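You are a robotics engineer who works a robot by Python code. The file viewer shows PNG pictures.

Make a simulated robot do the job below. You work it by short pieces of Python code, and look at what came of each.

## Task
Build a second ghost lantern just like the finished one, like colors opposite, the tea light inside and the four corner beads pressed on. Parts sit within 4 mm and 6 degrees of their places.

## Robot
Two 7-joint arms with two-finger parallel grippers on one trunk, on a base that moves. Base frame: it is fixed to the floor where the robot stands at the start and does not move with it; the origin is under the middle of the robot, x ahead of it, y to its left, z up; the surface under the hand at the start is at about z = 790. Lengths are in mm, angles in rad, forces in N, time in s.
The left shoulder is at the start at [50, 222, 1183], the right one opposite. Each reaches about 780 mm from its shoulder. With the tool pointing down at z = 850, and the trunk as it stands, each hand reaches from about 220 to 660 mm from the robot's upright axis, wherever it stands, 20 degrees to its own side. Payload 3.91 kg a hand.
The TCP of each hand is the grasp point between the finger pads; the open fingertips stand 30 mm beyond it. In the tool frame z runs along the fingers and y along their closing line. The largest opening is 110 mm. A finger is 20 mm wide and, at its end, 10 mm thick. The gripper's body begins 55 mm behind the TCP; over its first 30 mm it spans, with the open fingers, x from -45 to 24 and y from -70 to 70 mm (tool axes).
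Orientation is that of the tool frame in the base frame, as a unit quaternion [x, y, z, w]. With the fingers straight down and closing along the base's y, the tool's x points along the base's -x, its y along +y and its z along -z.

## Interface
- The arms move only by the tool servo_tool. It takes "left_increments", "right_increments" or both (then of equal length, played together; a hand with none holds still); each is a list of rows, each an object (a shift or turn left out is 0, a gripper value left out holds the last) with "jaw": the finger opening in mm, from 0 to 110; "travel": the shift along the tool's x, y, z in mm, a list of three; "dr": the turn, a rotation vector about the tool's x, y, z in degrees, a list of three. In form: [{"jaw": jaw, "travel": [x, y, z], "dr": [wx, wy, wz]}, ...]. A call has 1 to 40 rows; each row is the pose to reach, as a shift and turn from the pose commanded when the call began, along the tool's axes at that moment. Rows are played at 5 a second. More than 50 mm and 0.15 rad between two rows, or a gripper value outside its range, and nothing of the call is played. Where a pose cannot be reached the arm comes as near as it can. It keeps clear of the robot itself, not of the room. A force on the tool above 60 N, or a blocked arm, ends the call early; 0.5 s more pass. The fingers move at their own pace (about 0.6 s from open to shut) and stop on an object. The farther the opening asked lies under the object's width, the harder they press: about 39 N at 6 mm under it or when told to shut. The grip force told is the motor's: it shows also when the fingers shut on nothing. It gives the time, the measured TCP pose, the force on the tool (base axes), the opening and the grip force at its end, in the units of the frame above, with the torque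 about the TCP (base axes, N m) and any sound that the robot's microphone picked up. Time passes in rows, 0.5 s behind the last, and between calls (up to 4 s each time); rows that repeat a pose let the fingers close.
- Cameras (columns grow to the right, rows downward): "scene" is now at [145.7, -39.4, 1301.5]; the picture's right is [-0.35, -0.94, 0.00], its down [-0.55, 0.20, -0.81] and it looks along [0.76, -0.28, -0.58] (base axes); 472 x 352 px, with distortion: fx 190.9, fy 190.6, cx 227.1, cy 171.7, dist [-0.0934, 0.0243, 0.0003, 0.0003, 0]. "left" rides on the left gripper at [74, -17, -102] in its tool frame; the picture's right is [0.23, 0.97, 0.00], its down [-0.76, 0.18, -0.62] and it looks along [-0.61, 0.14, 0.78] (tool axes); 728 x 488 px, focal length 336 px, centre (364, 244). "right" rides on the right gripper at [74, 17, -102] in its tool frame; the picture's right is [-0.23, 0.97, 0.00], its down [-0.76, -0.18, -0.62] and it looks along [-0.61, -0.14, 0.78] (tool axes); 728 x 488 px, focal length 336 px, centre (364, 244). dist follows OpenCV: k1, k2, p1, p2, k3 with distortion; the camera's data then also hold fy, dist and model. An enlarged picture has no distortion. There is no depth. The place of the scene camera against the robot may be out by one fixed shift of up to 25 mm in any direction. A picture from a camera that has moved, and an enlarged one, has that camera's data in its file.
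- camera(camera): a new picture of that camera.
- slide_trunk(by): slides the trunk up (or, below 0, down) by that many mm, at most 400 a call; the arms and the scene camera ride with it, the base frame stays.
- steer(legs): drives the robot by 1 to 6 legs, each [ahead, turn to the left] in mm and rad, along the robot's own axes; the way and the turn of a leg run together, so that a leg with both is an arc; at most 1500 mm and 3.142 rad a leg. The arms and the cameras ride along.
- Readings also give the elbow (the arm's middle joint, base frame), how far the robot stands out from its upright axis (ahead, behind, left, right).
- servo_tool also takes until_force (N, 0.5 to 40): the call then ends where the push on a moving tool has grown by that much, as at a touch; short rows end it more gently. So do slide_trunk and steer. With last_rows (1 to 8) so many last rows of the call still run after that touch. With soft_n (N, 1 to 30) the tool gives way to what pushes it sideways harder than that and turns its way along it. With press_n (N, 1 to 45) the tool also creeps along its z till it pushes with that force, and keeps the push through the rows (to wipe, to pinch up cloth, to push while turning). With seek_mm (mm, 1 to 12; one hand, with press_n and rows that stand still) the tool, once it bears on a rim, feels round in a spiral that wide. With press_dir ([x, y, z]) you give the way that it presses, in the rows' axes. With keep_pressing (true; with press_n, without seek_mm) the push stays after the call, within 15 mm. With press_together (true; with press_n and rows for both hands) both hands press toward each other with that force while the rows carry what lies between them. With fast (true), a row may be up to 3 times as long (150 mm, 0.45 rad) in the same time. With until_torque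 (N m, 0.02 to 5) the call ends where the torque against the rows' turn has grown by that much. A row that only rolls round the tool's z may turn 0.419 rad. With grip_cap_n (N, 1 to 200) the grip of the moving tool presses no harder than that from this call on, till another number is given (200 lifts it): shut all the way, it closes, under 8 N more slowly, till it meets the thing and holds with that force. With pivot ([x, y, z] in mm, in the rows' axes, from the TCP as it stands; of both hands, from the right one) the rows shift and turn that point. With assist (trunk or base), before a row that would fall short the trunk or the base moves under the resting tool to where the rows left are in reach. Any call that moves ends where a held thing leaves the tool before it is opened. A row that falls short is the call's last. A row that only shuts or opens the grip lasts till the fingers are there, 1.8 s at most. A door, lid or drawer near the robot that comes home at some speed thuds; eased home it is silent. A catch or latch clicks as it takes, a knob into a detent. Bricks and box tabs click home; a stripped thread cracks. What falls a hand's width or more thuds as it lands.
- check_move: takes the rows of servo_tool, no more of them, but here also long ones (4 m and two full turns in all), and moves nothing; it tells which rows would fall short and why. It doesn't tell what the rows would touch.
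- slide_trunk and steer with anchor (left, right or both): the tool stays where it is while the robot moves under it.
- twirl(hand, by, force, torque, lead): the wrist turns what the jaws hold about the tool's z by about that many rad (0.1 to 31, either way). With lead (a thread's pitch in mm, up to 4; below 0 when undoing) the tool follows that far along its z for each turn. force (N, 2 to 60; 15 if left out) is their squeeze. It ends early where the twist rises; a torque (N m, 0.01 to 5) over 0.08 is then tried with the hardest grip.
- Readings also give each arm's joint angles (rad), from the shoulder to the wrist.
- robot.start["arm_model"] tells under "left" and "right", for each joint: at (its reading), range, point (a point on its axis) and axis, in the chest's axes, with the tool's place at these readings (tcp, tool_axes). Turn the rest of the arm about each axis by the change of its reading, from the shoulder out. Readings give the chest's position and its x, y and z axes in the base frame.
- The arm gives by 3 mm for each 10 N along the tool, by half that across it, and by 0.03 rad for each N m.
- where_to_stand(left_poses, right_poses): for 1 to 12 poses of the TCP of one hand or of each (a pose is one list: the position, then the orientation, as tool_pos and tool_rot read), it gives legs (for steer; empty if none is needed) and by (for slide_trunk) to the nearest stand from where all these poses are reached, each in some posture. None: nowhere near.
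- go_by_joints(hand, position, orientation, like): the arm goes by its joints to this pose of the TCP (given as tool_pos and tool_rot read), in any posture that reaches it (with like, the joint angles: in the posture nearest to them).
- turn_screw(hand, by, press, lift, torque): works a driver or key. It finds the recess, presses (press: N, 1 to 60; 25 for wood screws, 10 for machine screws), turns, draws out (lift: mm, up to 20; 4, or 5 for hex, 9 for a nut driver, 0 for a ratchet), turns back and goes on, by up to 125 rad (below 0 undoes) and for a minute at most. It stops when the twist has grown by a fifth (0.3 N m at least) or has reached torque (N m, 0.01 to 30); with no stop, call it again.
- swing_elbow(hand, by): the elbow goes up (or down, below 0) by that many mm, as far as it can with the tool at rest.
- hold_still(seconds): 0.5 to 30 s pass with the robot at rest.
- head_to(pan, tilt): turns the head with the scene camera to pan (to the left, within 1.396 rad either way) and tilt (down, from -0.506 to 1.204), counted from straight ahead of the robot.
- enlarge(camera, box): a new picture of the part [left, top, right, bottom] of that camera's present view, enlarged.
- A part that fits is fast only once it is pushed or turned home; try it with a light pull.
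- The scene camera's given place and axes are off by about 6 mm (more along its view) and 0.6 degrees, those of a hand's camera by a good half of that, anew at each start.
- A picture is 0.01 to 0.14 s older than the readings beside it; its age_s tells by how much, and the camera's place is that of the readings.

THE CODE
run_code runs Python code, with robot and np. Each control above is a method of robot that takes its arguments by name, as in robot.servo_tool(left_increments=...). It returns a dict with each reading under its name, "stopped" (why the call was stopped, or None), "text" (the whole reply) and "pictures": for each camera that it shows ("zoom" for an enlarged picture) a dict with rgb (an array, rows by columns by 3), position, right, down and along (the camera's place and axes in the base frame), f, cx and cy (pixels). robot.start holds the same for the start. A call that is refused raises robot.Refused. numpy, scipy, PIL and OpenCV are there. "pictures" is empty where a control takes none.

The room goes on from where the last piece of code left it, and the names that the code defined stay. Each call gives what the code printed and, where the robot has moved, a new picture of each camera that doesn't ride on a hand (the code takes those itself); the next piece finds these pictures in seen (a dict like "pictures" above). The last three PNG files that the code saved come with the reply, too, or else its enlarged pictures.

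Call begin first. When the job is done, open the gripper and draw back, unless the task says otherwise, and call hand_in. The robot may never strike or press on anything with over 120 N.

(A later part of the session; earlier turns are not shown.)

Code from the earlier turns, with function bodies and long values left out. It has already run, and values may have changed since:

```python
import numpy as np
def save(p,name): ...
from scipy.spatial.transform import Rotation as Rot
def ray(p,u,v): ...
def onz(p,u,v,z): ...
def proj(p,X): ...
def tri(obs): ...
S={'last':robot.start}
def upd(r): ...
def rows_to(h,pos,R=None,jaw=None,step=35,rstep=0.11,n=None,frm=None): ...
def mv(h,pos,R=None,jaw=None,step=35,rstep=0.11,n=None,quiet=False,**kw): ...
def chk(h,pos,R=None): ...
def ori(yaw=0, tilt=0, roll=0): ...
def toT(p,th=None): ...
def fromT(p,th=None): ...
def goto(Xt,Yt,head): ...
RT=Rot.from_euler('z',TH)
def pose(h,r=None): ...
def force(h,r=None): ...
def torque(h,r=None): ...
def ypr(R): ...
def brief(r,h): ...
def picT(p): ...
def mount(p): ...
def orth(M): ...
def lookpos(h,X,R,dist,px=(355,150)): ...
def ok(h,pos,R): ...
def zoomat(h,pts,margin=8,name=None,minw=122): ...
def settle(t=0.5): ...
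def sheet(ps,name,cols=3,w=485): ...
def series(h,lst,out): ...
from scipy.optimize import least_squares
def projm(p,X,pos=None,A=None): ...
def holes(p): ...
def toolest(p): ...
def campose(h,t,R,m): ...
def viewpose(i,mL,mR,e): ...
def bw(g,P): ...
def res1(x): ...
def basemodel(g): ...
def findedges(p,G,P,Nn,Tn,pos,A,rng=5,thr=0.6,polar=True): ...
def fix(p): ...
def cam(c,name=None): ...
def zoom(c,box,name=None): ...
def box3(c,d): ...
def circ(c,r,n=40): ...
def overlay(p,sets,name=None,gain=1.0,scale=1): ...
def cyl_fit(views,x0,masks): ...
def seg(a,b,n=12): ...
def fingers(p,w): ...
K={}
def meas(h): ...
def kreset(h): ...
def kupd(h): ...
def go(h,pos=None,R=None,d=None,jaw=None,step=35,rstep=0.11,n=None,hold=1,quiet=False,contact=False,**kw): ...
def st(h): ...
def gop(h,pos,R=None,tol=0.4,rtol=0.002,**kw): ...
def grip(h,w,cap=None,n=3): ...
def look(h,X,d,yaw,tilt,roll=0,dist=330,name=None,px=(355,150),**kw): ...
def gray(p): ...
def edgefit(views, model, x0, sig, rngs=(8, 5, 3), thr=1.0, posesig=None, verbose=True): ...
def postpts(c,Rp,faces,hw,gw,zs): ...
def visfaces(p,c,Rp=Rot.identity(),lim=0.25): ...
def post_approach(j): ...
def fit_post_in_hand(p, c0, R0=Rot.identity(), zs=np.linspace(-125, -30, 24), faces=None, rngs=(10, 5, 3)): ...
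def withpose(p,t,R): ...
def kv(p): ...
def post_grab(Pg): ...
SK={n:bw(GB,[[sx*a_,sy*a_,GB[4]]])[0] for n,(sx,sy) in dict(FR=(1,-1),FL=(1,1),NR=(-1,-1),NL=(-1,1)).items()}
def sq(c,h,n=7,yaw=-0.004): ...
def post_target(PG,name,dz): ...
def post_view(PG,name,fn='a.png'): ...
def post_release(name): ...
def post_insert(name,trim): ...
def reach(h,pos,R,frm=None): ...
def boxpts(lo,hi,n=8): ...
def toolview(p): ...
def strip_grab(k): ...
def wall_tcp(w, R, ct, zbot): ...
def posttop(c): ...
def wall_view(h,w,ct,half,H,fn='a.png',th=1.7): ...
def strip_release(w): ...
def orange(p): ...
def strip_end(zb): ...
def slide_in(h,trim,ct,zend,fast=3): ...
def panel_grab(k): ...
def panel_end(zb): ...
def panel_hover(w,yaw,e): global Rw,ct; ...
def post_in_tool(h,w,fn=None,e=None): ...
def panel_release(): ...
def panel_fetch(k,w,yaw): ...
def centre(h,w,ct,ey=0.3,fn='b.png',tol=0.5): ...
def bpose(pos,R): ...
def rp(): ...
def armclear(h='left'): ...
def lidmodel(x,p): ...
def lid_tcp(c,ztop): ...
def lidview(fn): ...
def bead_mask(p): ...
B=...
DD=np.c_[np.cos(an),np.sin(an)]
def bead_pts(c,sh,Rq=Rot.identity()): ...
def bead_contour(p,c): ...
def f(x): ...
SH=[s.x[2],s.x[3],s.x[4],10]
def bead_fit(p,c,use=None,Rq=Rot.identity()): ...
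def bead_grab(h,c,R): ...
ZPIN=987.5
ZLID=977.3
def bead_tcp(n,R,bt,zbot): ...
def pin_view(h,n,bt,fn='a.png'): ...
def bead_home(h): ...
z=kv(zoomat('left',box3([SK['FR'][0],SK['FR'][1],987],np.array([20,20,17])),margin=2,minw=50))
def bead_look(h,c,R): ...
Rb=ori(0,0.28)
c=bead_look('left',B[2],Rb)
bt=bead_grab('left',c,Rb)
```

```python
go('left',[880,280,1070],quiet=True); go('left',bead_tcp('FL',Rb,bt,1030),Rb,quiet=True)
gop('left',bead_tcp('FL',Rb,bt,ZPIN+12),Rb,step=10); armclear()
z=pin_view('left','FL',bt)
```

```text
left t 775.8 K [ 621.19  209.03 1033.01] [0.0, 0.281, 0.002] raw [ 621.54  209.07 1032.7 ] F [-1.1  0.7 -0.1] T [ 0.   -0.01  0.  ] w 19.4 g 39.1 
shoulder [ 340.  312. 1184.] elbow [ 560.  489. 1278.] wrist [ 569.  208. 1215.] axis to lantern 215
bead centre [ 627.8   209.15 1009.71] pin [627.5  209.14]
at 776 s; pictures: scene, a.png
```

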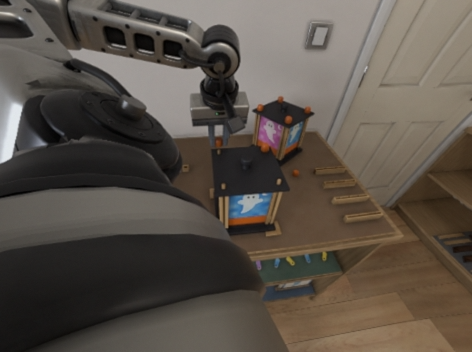

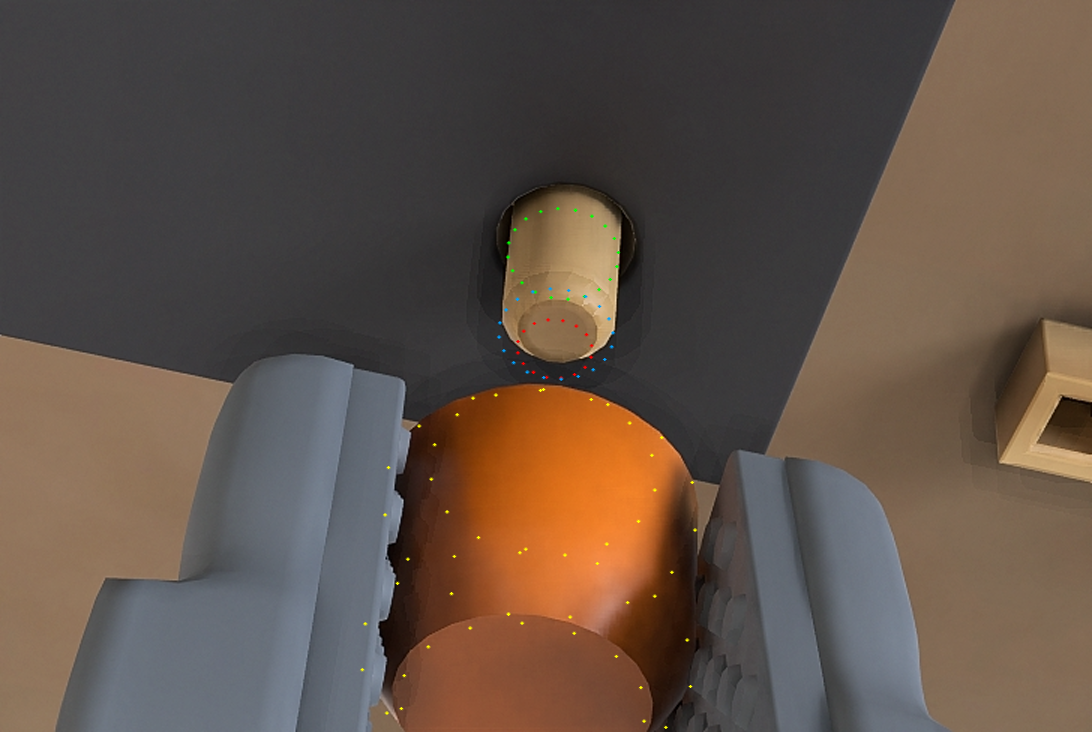

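```python
go('left',d=[-1.2,0.0,-9],step=3,hold=2); z=pin_view('left','FL',bt,'a.png')
go('left',d=[0,0,-17],step=1,until_force=4); z=pin_view('left','FL',bt,'b.png')
```

```text
left t 777.1 K [ 619.95  208.71 1024.22] [-0.001, 0.28, 0.002] raw [ 618.92  208.07 1025.1 ] F [-0.4 -0.5 -0.3] T [0.   0.   0.02] w 19.4 g 39.2 
bead centre [ 626.53  208.83 1000.91] pin [627.5  209.14]
left t 781.4 K [ 619.59  208.34 1010.92] [-0.004, 0.275, 0.002] raw [ 618.48  208.97 1011.1 ] F [-0.6  0.3  0.4] T [0.03 0.11 0.02] w 19.4 g 38.6 stopped in row 19 (left hand): the force on the tool changed by as much as was asked; the commanded pose now lies on the row's line, as far along as the tool got heard: snap
bead centre [626.07 208.44 987.58] pin [627.5  209.14]
at 781 s; pictures: scene, a.png, b.png
```

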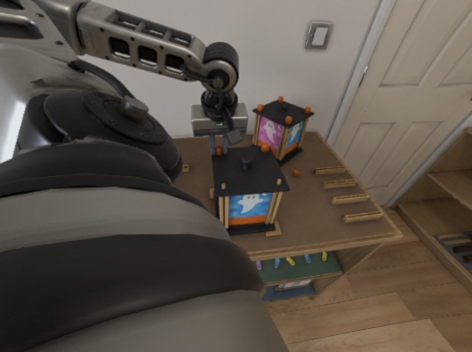

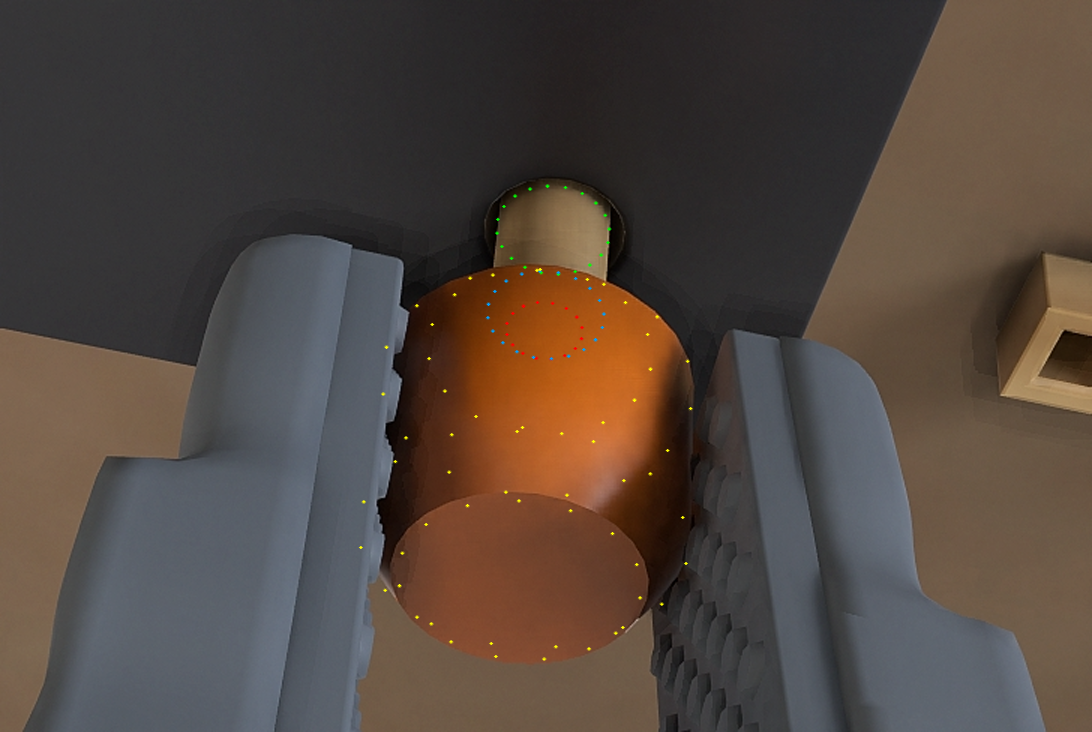

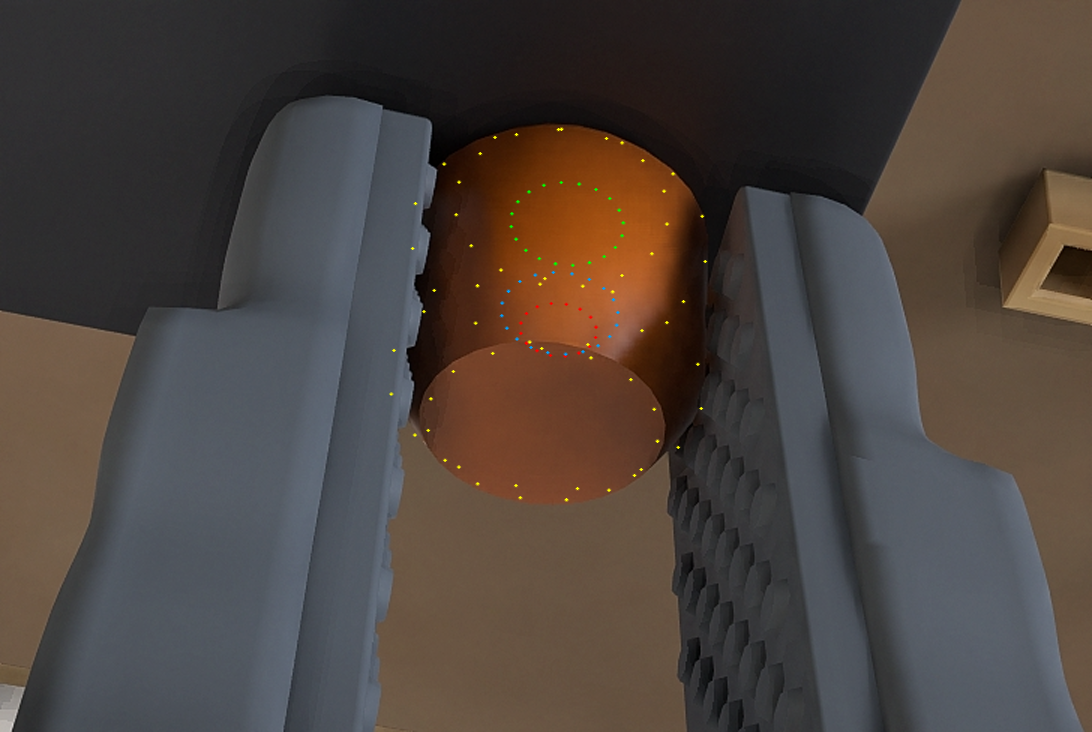

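```python
def bead_home(h):
    go(h,d=[0,0,-5],n=3,hold=2,contact=True); go(h,d=[0,0,5],n=2,hold=1,contact=True,quiet=True)
    grip(h,46); go(h,d=[0,0,30],step=10,quiet=True); go(h,d=[0,0,45],quiet=True)
bead_home('left')
Rb=ori(0.3,0.12)
go('left',[780,380,1070],Rb,quiet=True)
c=bead_look('left',B[3],Rb); bt=bead_grab('left',c,Rb)
go('left',[760,330,1100],quiet=True)
go('left',[600,160,1150],ori(-0.5,0.12),quiet=True); armclear()
```

```text
left t 782.4 K [ 619.59  208.34 1005.92] [-0.004, 0.275, 0.002] raw [ 618.64  208.82 1010.9 ] F [-1.   1.  12.5] T [ 0.05 -0.   -0.01] w 19.4 g 38.1 
left t 784.3 K [ 619.59  208.34 1010.92] [-0.004, 0.275, 0.002] raw [ 619.09  208.78 1011.1 ] F [-0.3  0.1  0.6] T [ 0.   -0.03  0.01] w 46.2 g 0.1 
left t 792.9 K [819.56 421.21 871.54] [0.3, 0.12, 0.001] raw [818.84 421.93 871.5 ] F [0.5 0.6 0.4] T [ 0.02 -0.05 -0.02] w 46.2 g 0.0 
shoulder [ 341.  313. 1183.] elbow [ 569.  499. 1214.] wrist [ 797.  415. 1060.] axis to lantern 244
bead [825.6  420.88] res 0.67
left t 794.6 K [822.69 420.35 842.36] [0.301, 0.121, -0.0] raw [822.11 420.93 841.9 ] F [-0.7  0.3  0.6] T [ 0.   -0.03  0.  ] w 46.2 g 0.1 
left t 795.5 K [822.9  419.86 836.34] [0.3, 0.121, -0.001] raw [821.46 419.82 836.1 ] F [ 1.  -0.5 -0.6] T [-0.04 -0.   -0.03] w 46.2 g 0.0 
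bead [825.54 421.55] res 3.88
left t 796.5 K [822.9  419.86 836.34] [0.3, 0.121, -0.001] raw [821.48 420.05 836.1 ] F [-1.   0.1  0.3] T [ 0.01 -0.03  0.  ] w 19.9 g 38.5 
left t 799.4 K [823.82 419.76 897.22] [0.299, 0.121, -0.002] raw [823.5  420.92 896.1 ] F [ 0.5 -0.5 -0.4] T [0.01 0.01 0.03] w 19.9 g 39.1 
bead [825.94 421.05] res 14.87
bead in tool [-0.37  0.26 24.06]
shoulder [ 340.  312. 1183.] elbow [ 588.  457. 1272.] wrist [ 578.  173. 1339.] axis to lantern 248
at 804 s; pictures: scene, a.png
```

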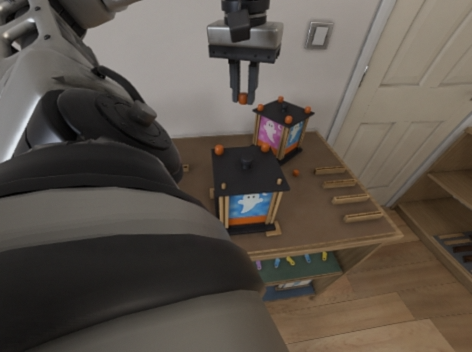

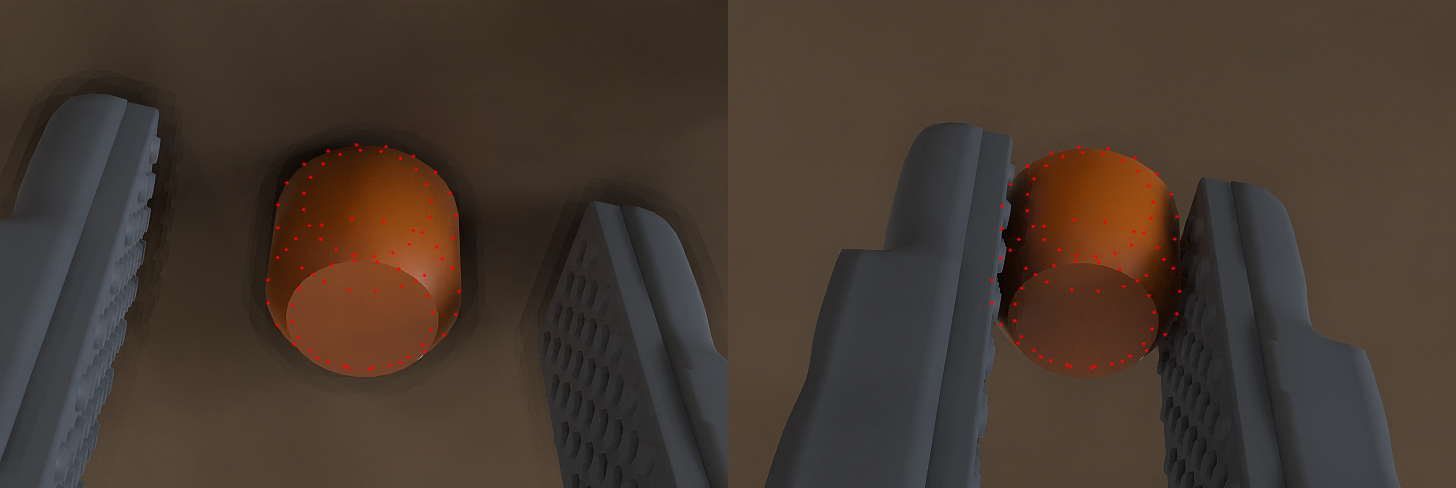

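```python
st('right'); print(pose('right')[0])
r=upd(robot.steer(legs=[[0,-0.32],[140,0],[0,1.55]])); print(r['stopped'],rp(),r['left_width'])
upd(robot.head_to(pan=0,tilt=0.75)); settle(); kreset('left'); kreset('right'); st('left'); st('right')
Rb=ori(0,0.12)
go('left',[480,380,1110],Rb,quiet=True); go('left',bead_tcp('NL',Rb,bt,1030),Rb,quiet=True)
gop('left',bead_tcp('NL',Rb,bt,ZPIN+16),Rb,step=10); armclear()
z=pin_view('left','NL',bt)
```

```text
right t 803.7 K [ -31.35  -83.22 1074.16] [-1.26, -0.002, 0.004] raw [ -29.93  -82.76 1075.  ] F [ 0.3 -0.7  0.5] T [-0.02 -0.04  0.01] w 109.8 g 0.0 
[ -29.93  -82.76 1075.  ]
None (array([113.48, 150.44]), -0.027000000000000024) 19.9
left t 812.1 K [ 398.42  561.03 1150.12] [0.725, 0.118, -0.001] raw [ 398.13  560.42 1149.8 ] F [-0.4 -0.9  0.2] T [0.02 0.02 0.  ] w 19.9 g 39.1 
right t 812.1 K [ 415.62 -113.26 1074.73] [-0.033, -0.003, 0.003] raw [ 415.88 -113.58 1074.2 ] F [0.3 0.  1.2] T [-0.01 -0.03  0.01] w 109.8 g 0.0 
Traceback (most recent call last):
  File "code88", line 6, in <module>
    go('left',[480,380,1110],Rb,quiet=True); go('left',bead_tcp('NL',Rb,bt,1030),Rb,quiet=True)
                                             ~~^^^^^^^^^^^^^^^^^^^^^^^^^^^^^^^^^^^^^^^^^^^^^^^^
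  File "code32", line 19, in go
    if 'every row' not in c['text']: raise RuntimeError(c['text'])
                                     ^^^^^^^^^^^^^^^^^^^^^^^^^^^^^
RuntimeError: left hand would fall short: row 6, 7 (row 6: joint 1, 2 at its end (1 is at the shoulder); short by 21.0 mm and 0.0 rad; another posture of the arm reaches the last pose; with assist the robot looks for a place from which the rows are in reach)
at 814 s; pictures: scene
```

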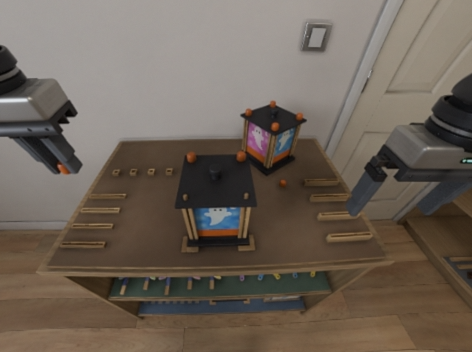

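```python
print(S['last']['left_joint angles'],S['last']['left_elbow'],S['last']['chest position'])
upd(robot.slide_trunk(by=30))
r=upd(robot.swing_elbow(hand='left',by=-110)); print(r['stopped'],r['left_joint angles'],r['left_elbow'])
settle(); kreset('left'); kreset('right')
go('left',bead_tcp('NL',Rb,bt,1030),Rb,quiet=True)
gop('left',bead_tcp('NL',Rb,bt,ZPIN+16),Rb,step=10); armclear()
z=pin_view('left','NL',bt)
```

```text
[-0.375, 2.288, 0.579, 2.157, -1.054, 1.22, -2.241] [452.8, 454.6, 1365.3] [158.7, 99.7, 1182.7]
None [-1.016, 2.035, 1.36, 2.161, -1.309, 1.621, -2.07] [507.8, 473.6, 1292.3]
Traceback (most recent call last):
  File "code89", line 6, in <module>
    go('left',bead_tcp('NL',Rb,bt,1030),Rb,quiet=True)
    ~~^^^^^^^^^^^^^^^^^^^^^^^^^^^^^^^^^^^^^^^^^^^^^^^^
  File "code32", line 19, in go
    if 'every row' not in c['text']: raise RuntimeError(c['text'])
                                     ^^^^^^^^^^^^^^^^^^^^^^^^^^^^^
RuntimeError: left hand would fall short: row 6, 7 (row 6: joint 1, 2 at its end (1 is at the shoulder); short by 27.0 mm and 0.0 rad; another posture of the arm reaches the last pose; with assist the robot looks for a place from which the rows are in reach)
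at 817 s; pictures: scene
```

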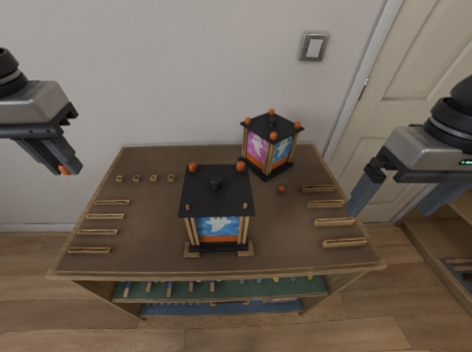

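```python
go('left',[410,480,1190],Rb,quiet=True)
q=bpose([430,440,1180],Rb)
r=upd(robot.go_by_joints(hand='left',position=q[:3],orientation=q[3:],like=[1.77,1.0,-1.4,2.1,-1.3,1.8,-2.1])); print(r['stopped'],r['left_joint angles'],r['left_width'])
settle(); kreset('left'); st('left')
go('left',[490,300,1110],Rb,quiet=True)
go('left',bead_tcp('NL',Rb,bt,1030),Rb,quiet=True)
gop('left',bead_tcp('NL',Rb,bt,ZPIN+16),Rb,step=10); armclear()
z=pin_view('left','NL',bt)
```

```text
Traceback (most recent call last):
  File "code90", line 4, in <module>
    r=upd(robot.go_by_joints(hand='left',position=q[:3],orientation=q[3:],like=[1.77,1.0,-1.4,2.1,-1.3,1.8,-2.1])); print(r['stopped'],r['left_joint angles'],r['left_width'])
          ~~~~~~~~~~~~~~~~~~^^^^^^^^^^^^^^^^^^^^^^^^^^^^^^^^^^^^^^^^^^^^^^^^^^^^^^^^^^^^^^^^^^^^^^^^^^^^^^^^^^^^^
Refused: it found no way there; nothing moved
at 819 s; pictures: scene
```

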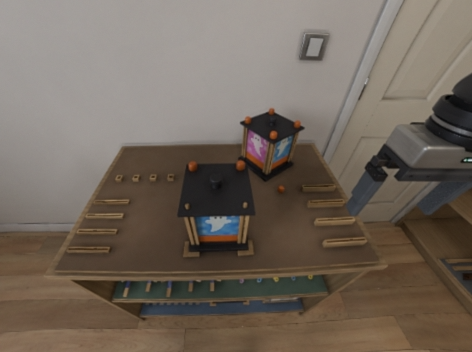

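```python
AM=robot.start['arm_model']
def fk(h,q):
    m=AM[h]; P=np.array(m['point'],float); A=np.array(m['axis'],float); t=np.array(m['tcp'],float); Rt=np.array(m['tool_axes'],float).T
    for i in range(7):
        Rr=Rot.from_rotvec(A[i]/np.linalg.norm(A[i])*(q[i]-m['at'][i])); o=P[i].copy()
        P[i+1:]=o+Rr.apply(P[i+1:]-o) if i<6 else P[i+1:]
        if i<6: A[i+1:]=Rr.apply(A[i+1:])
        t=o+Rr.apply(t-o); Rt=Rr.as_matrix()@Rt
    ch=RT.inv().apply(S['last']['chest position']); ax=RT.inv().apply(np.array(S['last']['chest axes']))
    return ch+t@ax,Rot.from_matrix(orth(ax.T@Rt)),ch+P@ax
settle(); q0=np.array(S['last']['left_joint angles']); print(q0,fk('left',q0)[0],pose('left')[0],fk('left',q0)[2][3])
def ik(h,pos,R,like):
    lo,hi=np.array(AM[h]['range']).T
    def f(q):
        t,Rq,_=fk(h,q); return np.r_[(t-pos),(Rq*R.inv()).as_rotvec()*300,(q-like)*1.0]
    s=least_squares(f,np.clip(like,lo+.01,hi-.01),bounds=(lo,hi)); return s.x,np.abs(s.fun[:6]).max()
for pos in ([430,440,1180],[330,600,1100],[250,700,1100],[150,750,1100]):
    q1,e=ik('left',np.array(pos,float),ori(0.6,0.12),np.array([1.77,1.2,-1.4,2.1,-1.3,1.8,-2.1])); print(pos,q1,round(e,1))
    print(np.array([fk('left',q0+(q1-q0)*s)[0] for s in np.linspace(0,1,7)]).round().tolist())
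```

```text
[-0.63  1.65  1.28  2.23 -1.18  1.95 -2.32] [ 407.46  481.93 1188.88] [ 406.48  481.35 1189.  ] [ 206.69  664.89 1242.46]
[430, 440, 1180] [ 1.93  1.3  -1.33  2.23 -1.24  1.97 -1.52] 0.0
[[407.0, 482.0, 1189.0], [403.0, 492.0, 1182.0], [404.0, 490.0, 1172.0], [410.0, 478.0, 1166.0], [419.0, 460.0, 1165.0], [426.0, 445.0, 1170.0], [430.0, 440.0, 1180.0]]
[330, 600, 1100] [ 1.8   2.1  -1.39  2.32 -1.49  1.85 -2.3 ] 0.0
[[407.0, 482.0, 1189.0], [411.0, 489.0, 1190.0], [406.0, 513.0, 1193.0], [391.0, 547.0, 1192.0], [366.0, 581.0, 1179.0], [341.0, 603.0, 1147.0], [330.0, 600.0, 1100.0]]
[250, 700, 1100] [ 1.8   2.36 -1.35  2.08 -1.57  1.87 -2.82] 0.0
[[407.0, 482.0, 1189.0], [420.0, 495.0, 1203.0], [417.0, 531.0, 1222.0], [391.0, 587.0, 1238.0], [341.0, 648.0, 1233.0], [283.0, 692.0, 1188.0], [250.0, 700.0, 1100.0]]
[150, 750, 1100] [ 1.7   2.55 -1.29  1.99 -1.57  1.84 -3.  ] 27.7
[[407.0, 482.0, 1189.0], [424.0, 494.0, 1206.0], [422.0, 534.0, 1232.0], [390.0, 599.0, 1258.0], [322.0, 670.0, 1262.0], [234.0, 723.0, 1213.0], [173.0, 731.0, 1102.0]]
at 819 s; pictures: scene
```

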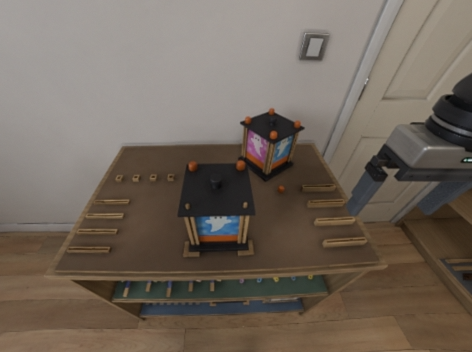

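```python
for pos,yaw in (([480,450,1110],0.3),([420,560,1100],0.6),([330,600,1100],0.6)):
    q1,e=ik('left',np.array(pos,float),ori(yaw,0.12),np.array([1.77,1.2,-1.4,2.1,-1.3,1.8,-2.1])); print(pos,q1,e)
    q=bpose(pos,ori(yaw,0.12))
    try:
        r=upd(robot.go_by_joints(hand='left',position=q[:3],orientation=q[3:],like=q1.tolist())); print(r['stopped'],r['left_joint angles'],r['left_width']); break
    except robot.Refused as ex: print(ex)
settle(); kreset('left'); st('left')
```

```text
[480, 450, 1110] [ 1.74  1.32 -1.43  2.17 -1.48  1.75 -1.96] 0.0008832866014414182
it found no way there; nothing moved
[420, 560, 1100] [ 1.74  1.73 -1.43  2.2  -1.52  1.78 -2.05] 0.0018252249127499454
it found no way there; nothing moved
[330, 600, 1100] [ 1.8   2.1  -1.39  2.32 -1.49  1.85 -2.3 ] 0.00409418866439637
it found no way there; nothing moved
left t 819.7 K [ 408.01  481.   1189.48] [-0.005, 0.119, -0.0] raw [ 406.51  481.25 1188.9 ] F [ 0.6 -0.1 -0.2] T [0.01 0.04 0.  ] w 19.8 g 38.7
at 820 s; pictures: scene
```

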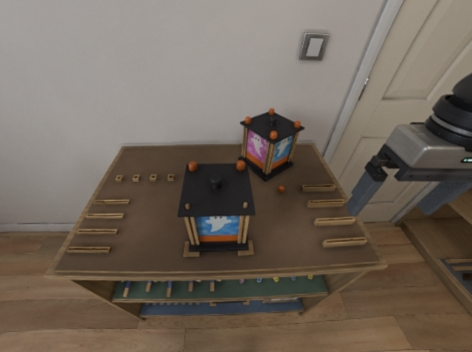

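```python
go('left',[450,470,1140],ori(0.3,0.12),quiet=True)
r=upd(robot.steer(legs=[[0,-0.4]])); print(r['stopped'],rp(),r['left_width'])
upd(robot.head_to(pan=0.4,tilt=0.75)); settle(); kreset('left'); kreset('right'); st('left')
print(reach('left',bead_tcp('NL',Rb,bt,1030),Rb)); print(reach('left',bead_tcp('NL',Rb,bt,970),Rb))
```

```text
None (array([112.83, 147.63]), -0.42700000000000005) 19.8
left t 824.7 K [ 547.7   314.37 1141.53] [-0.098, 0.122, 0.003] raw [ 547.23  315.23 1141.1 ] F [-0.7  0.8  0.5] T [-0.    0.03 -0.01] w 19.8 g 38.4 
every row is in reach
every row is in reach
at 825 s; pictures: scene
```

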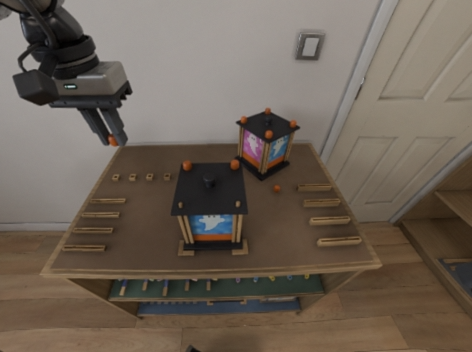

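```python
go('left',bead_tcp('NL',Rb,bt,1030),Rb,quiet=True)
gop('left',bead_tcp('NL',Rb,bt,ZPIN+16),Rb,step=10); armclear(); print(S['last']['left_joint angles'])
z=pin_view('left','NL',bt)
```

```text
left t 828.8 K [ 503.78  209.4  1037.24] [0.001, 0.118, -0.001] raw [ 503.22  209.49 1036.9 ] F [0.6 0.1 0.1] T [ 0.02  0.01 -0.02] w 19.8 g 39.1 
shoulder [ 251.  330. 1211.] elbow [ 482.  483. 1319.] wrist [ 481.  210. 1226.] axis to lantern 226
[-0.873, 2.182, 0.852, 2.356, -1.494, 1.236, -1.45]
bead centre [ 506.98  209.64 1013.39] pin [507.24 209.6 ]
at 829 s; pictures: scene, a.png
```

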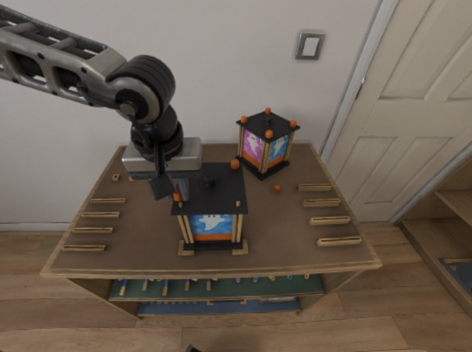

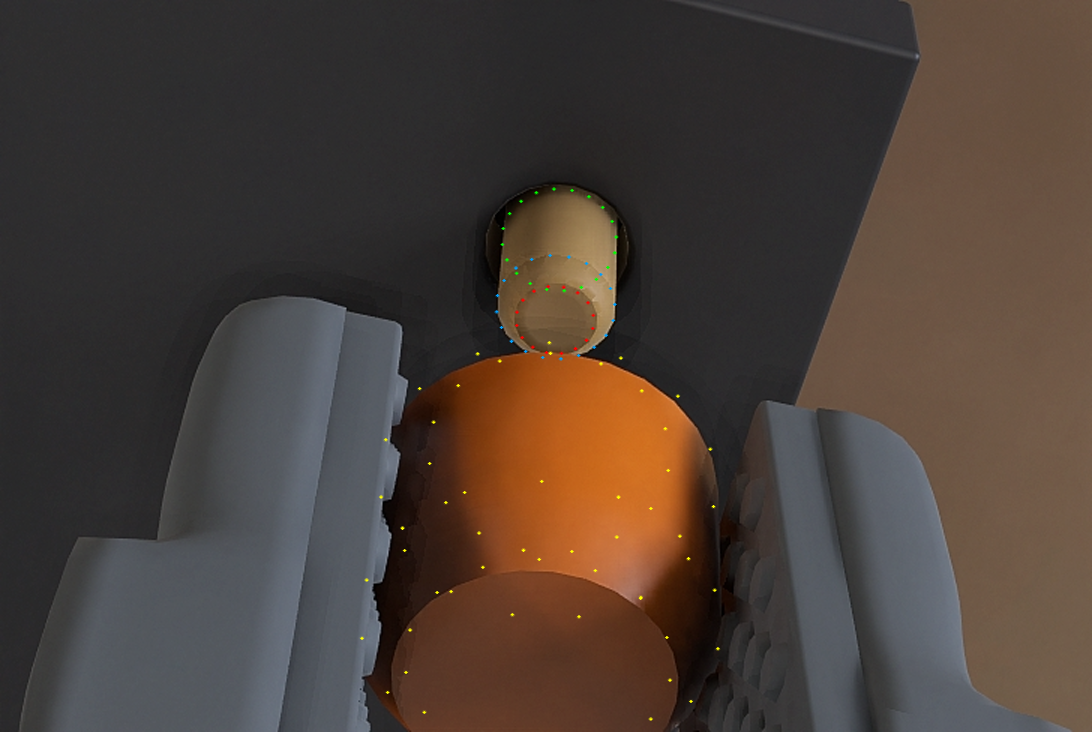

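```python
go('left',d=[-0.4,0.0,-13],step=3,hold=2); z=pin_view('left','NL',bt,'a.png')
go('left',d=[0,0,-17],step=1,until_force=4); z=pin_view('left','NL',bt,'b.png')
```

```text
left t 830.3 K [ 503.59  209.26 1024.04] [0.002, 0.118, -0.001] raw [ 503.47  208.84 1023.1 ] F [ 0.2  0.2 -0.6] T [ 0.   -0.03  0.01] w 19.8 g 39.0 
bead centre [ 506.8   209.51 1000.18] pin [507.24 209.6 ]
left t 834.2 K [ 503.88  208.97 1009.9 ] [0.002, 0.118, -0.0] raw [ 503.37  209.12 1009.7 ] F [ 0.2 -0.7  0.6] T [ 0.01 -0.04 -0.01] w 19.8 g 39.2 stopped in row 17 (left hand): the force on the tool changed by as much as was asked; the commanded pose now lies on the row's line, as far along as the tool got heard: snap
bead centre [507.08 209.23 986.05] pin [507.24 209.6 ]
at 834 s; pictures: scene, a.png, b.png
```

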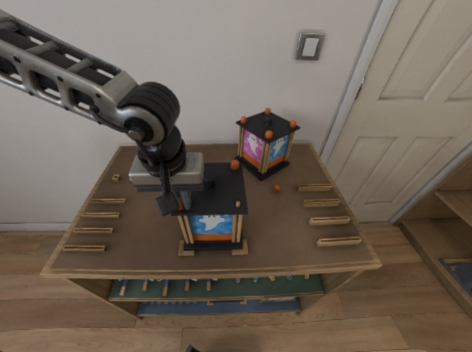

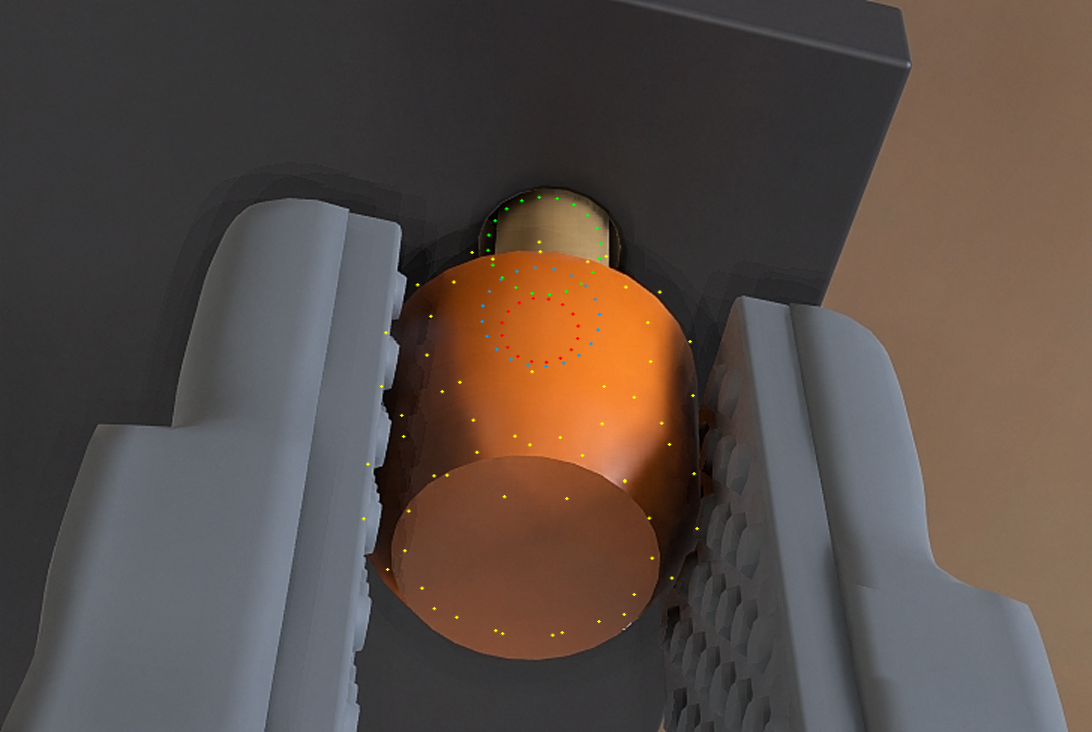

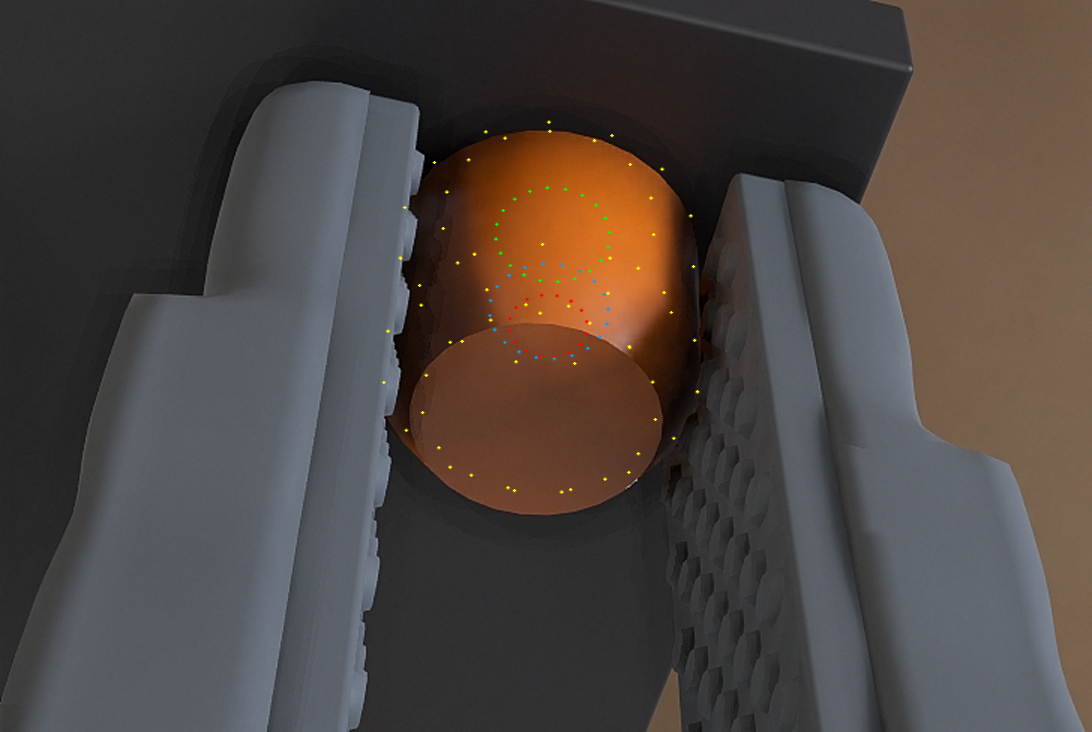

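```python
bead_home('left')
go('left',[530,330,1150],jaw=110,quiet=True)
r=upd(robot.steer(legs=[[0,0.5]])); print(r['stopped'],rp())
upd(robot.head_to(pan=-0.07,tilt=0.75)); settle(); kreset('left'); kreset('right'); st('left'); st('right')
Rb=ori(0,0.33); c=np.array([696.5,-65.6,812.5]); tg=c-Rb.apply([0,0,24])
go('right',[600,-75,1080],Rb,jaw=46,quiet=True); go('right',tg+[-35,-5,100],Rb,quiet=True); gop('right',tg+[-8,0,35],Rb,step=15); armclear('right')
z=kv(zoomat('right',box3(c,np.array([14,14,14])),margin=2,minw=50)); c=bead_fit(z,c); overlay(z,[bead_pts(c,SH)[::3]],'a.png')
```

```text
left t 835.2 K [ 503.88  208.97 1004.9 ] [0.002, 0.118, -0.0] raw [ 502.43  209.62 1009.6 ] F [-0.5  2.2 13.8] T [ 0.15 -0.04 -0.02] w 19.8 g 38.5 
left t 836.9 K [ 503.88  208.97 1009.9 ] [0.002, 0.118, -0.0] raw [ 504.09  210.03 1010.1 ] F [ 0.2 -0.2  1. ] T [ 0.01  0.   -0.01] w 45.5 g 0.0 
None (array([111.73, 149.13]), 0.064)
left t 844.8 K [ 394.5   503.77 1151.15] [0.496, 0.119, -0.004] raw [ 393.99  503.88 1150.7 ] F [ 0.9 -0.1 -0.8] T [-0.02 -0.02  0.  ] w 110.1 g 0.1 
right t 844.8 K [ 440.    -82.96 1105.14] [0.06, -0.004, 0.004] raw [ 440.07  -82.6  1105.1 ] F [ 1.1 -0.1  0. ] T [-0.01 -0.    0.02] w 109.8 g 0.1 
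right t 851.4 K [680.84 -65.65 870.09] [-0.0, 0.33, -0.001] raw [680.98 -66.76 869.5 ] F [0.2 0.2 0.2] T [-0.01  0.02 -0.01] w 45.5 g 0.0 
shoulder [ 178.  -70. 1213.] elbow [ 415. -241. 1148.] wrist [ 620.  -66. 1049.] axis to lantern 144
bead [694.73 -66.26] res 2.22
at 851 s; pictures: scene, a.png
```

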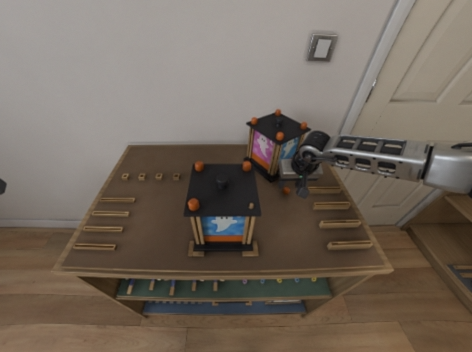

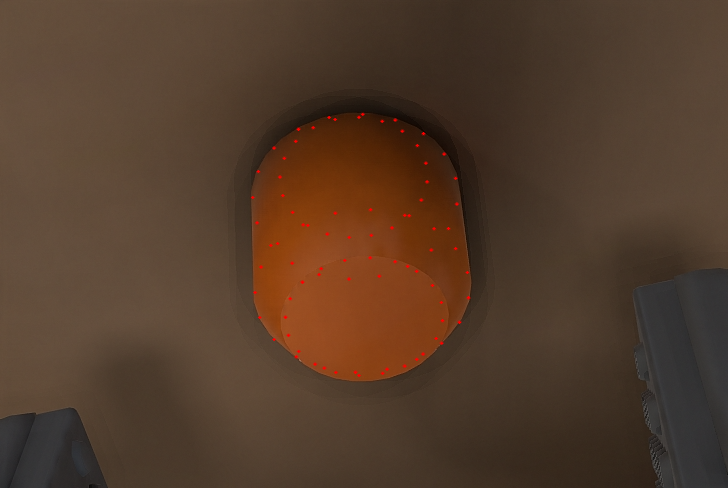

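```python
def bead_grab(h,c,R,dz=24):
    c=np.array([c[0],c[1],812.5]); tg=c-R.apply([0,0,dz])
    gop(h,tg+[0,0,6],R,step=10); gop(h,tg,R,step=3)
    t0,R0=K[h]['t'].copy(),K[h]['R']
    za=withpose(zoomat(h,box3(c,np.array([16,16,14])),margin=2,minw=50),t0,R0); ca=bead_fit(za,c)
    grip(h,0,cap=200); go(h,d=[0,0,12],step=4,contact=True,quiet=True); go(h,d=[-25,0,50],step=15)
    cw=K[h]['t']+K[h]['R'].apply(R0.inv().apply(c-t0))
    zb=withpose(zoomat(h,box3(cw,np.array([16,16,14])),margin=2,minw=50),t0,R0); cb=bead_fit(zb,c,use=DD[:,1]<-0.5)
    sheet([overlay(q,[bead_pts(c_,SH)[::3]]) for q,c_ in ((za,ca),(zb,cb))],'b.png',cols=2,w=728)
    bt=R0.inv().apply(cb-t0); print('bead in tool',bt); return bt
bt=bead_grab('right',c,Rb,23)
go('right',[600,-75,1080],quiet=True); go('right',bead_tcp('NR',Rb,bt,1040),Rb,quiet=True)
gop('right',bead_tcp('NR',Rb,bt,ZPIN+11),Rb,step=10); armclear('right')
z=pin_view('right','NR',bt)
```

```text
right t 852.6 K [687.36 -66.48 840.04] [-0.0, 0.33, -0.0] raw [687.57 -67.79 839.8 ] F [ 0.5  0.2 -0.8] T [ 0.02 -0.02  0.  ] w 45.5 g 0.2 
right t 853.3 K [687.63 -66.3  834.19] [0.0, 0.33, -0.0] raw [688.02 -66.45 833.9 ] F [-0.6  0.8 -0.4] T [ 0.03 -0.02  0.  ] w 45.5 g 0.0 
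bead [693.98 -66.79] res 2.95
right t 854.3 K [687.63 -66.3  834.19] [0.0, 0.33, -0.0] raw [688.4  -67.16 834.6 ] F [ 0.4 -0.4 -0.4] T [ 0.02 -0.02  0.01] w 19.4 g 38.8 
right t 856.7 K [662.7  -67.01 896.64] [0.003, 0.33, -0.001] raw [663.   -67.58 897.7 ] F [ 0.4 -0.3 -0.1] T [-0.02 -0.02 -0.06] w 19.4 g 38.6 
bead [694.52 -66.07] res 1.55
bead in tool [ 0.52  0.23 22.75]
right t 863.3 K [ 500.02   88.81 1030.3 ] [0.001, 0.331, -0.002] raw [ 500.14   87.17 1030.8 ] F [1.  0.6 0.8] T [-0.03 -0.01  0.02] w 19.4 g 39.7 
shoulder [ 177.  -68. 1204.] elbow [ 447. -199. 1228.] wrist [ 438.   88. 1210.] axis to lantern 216
bead centre [ 506.91   89.01 1008.61] pin [506.78  89.34]
at 863 s; pictures: scene, b.png, a.png
```

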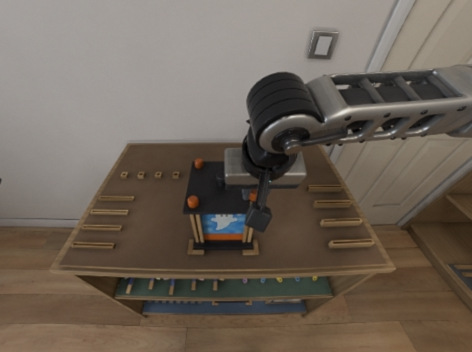

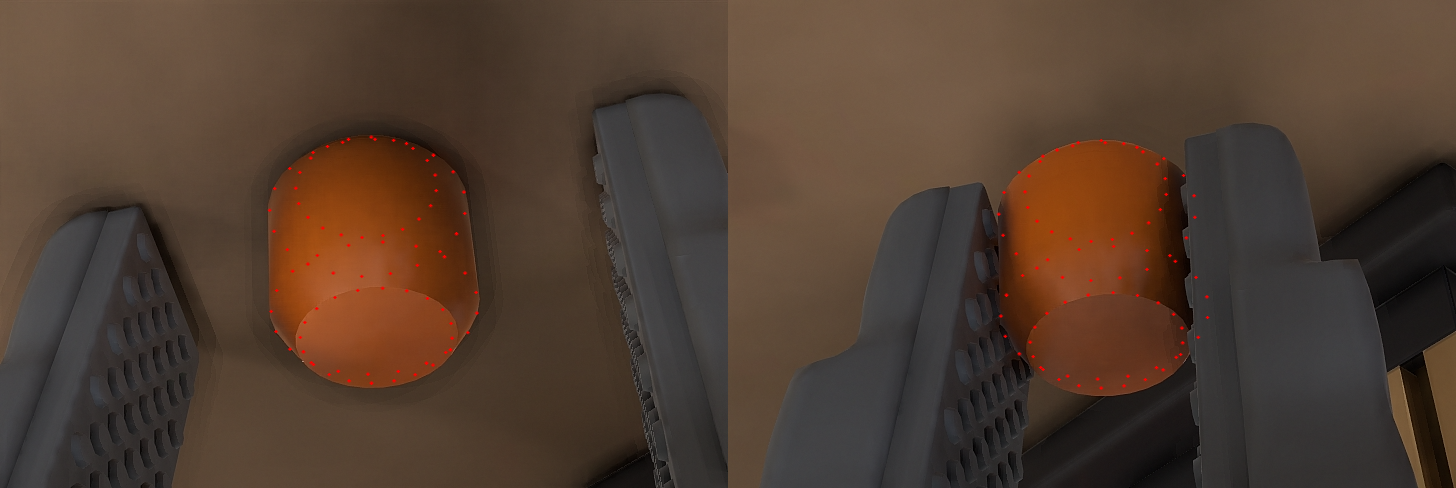

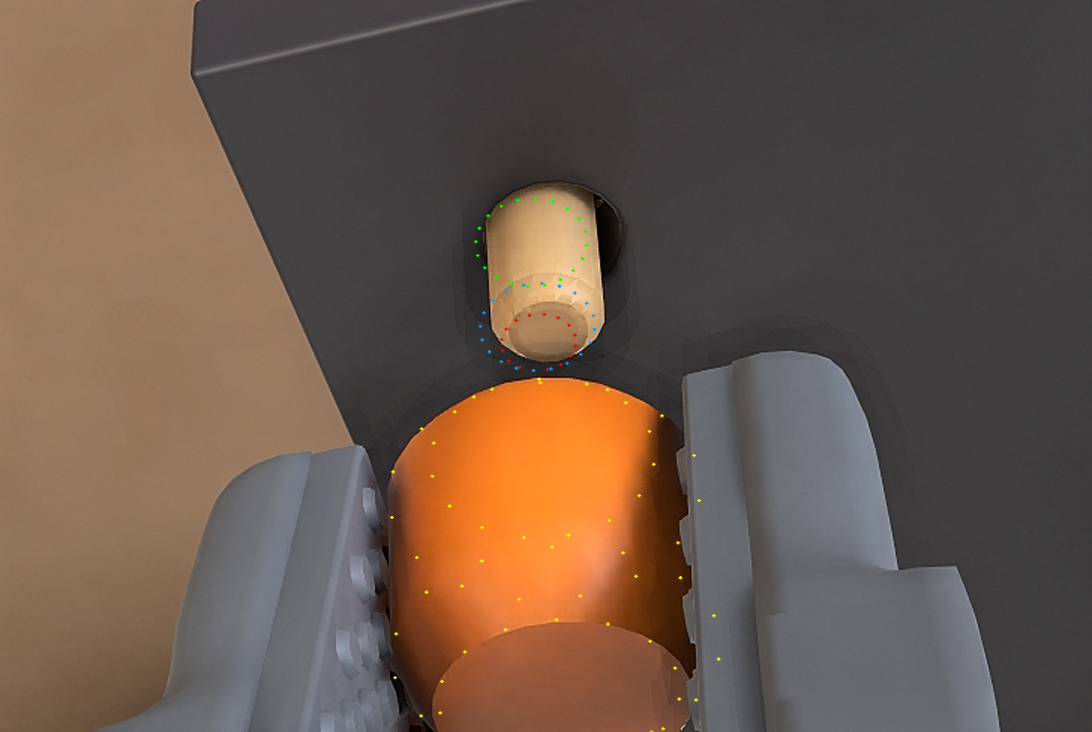

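```python
go('right',d=[-0.8,0.9,-8],step=3,hold=2); z=pin_view('right','NR',bt,'a.png')
go('right',d=[0,0,-17],step=1,until_force=4); z=pin_view('right','NR',bt,'b.png')
```

```text
right t 864.4 K [ 499.42   89.79 1022.69] [0.002, 0.331, -0.003] raw [ 500.25   89.99 1023.4 ] F [-0.4  0.2 -0.3] T [-0.02 -0.02 -0.01] w 19.4 g 38.7 
bead centre [ 506.32   89.97 1001.  ] pin [506.78  89.34]
right t 868.5 K [ 499.57   89.73 1007.72] [0.004, 0.331, -0.004] raw [ 499.07   89.44 1007.7 ] F [-1.3  0.   0.6] T [0.02 0.02 0.  ] w 19.4 g 38.9 stopped in row 18 (right hand): the force on the tool changed by as much as was asked; the commanded pose now lies on the row's line, as far along as the tool got
bead centre [506.47  89.89 986.03] pin [506.78  89.34]
at 868 s; pictures: scene, a.png, b.png
```

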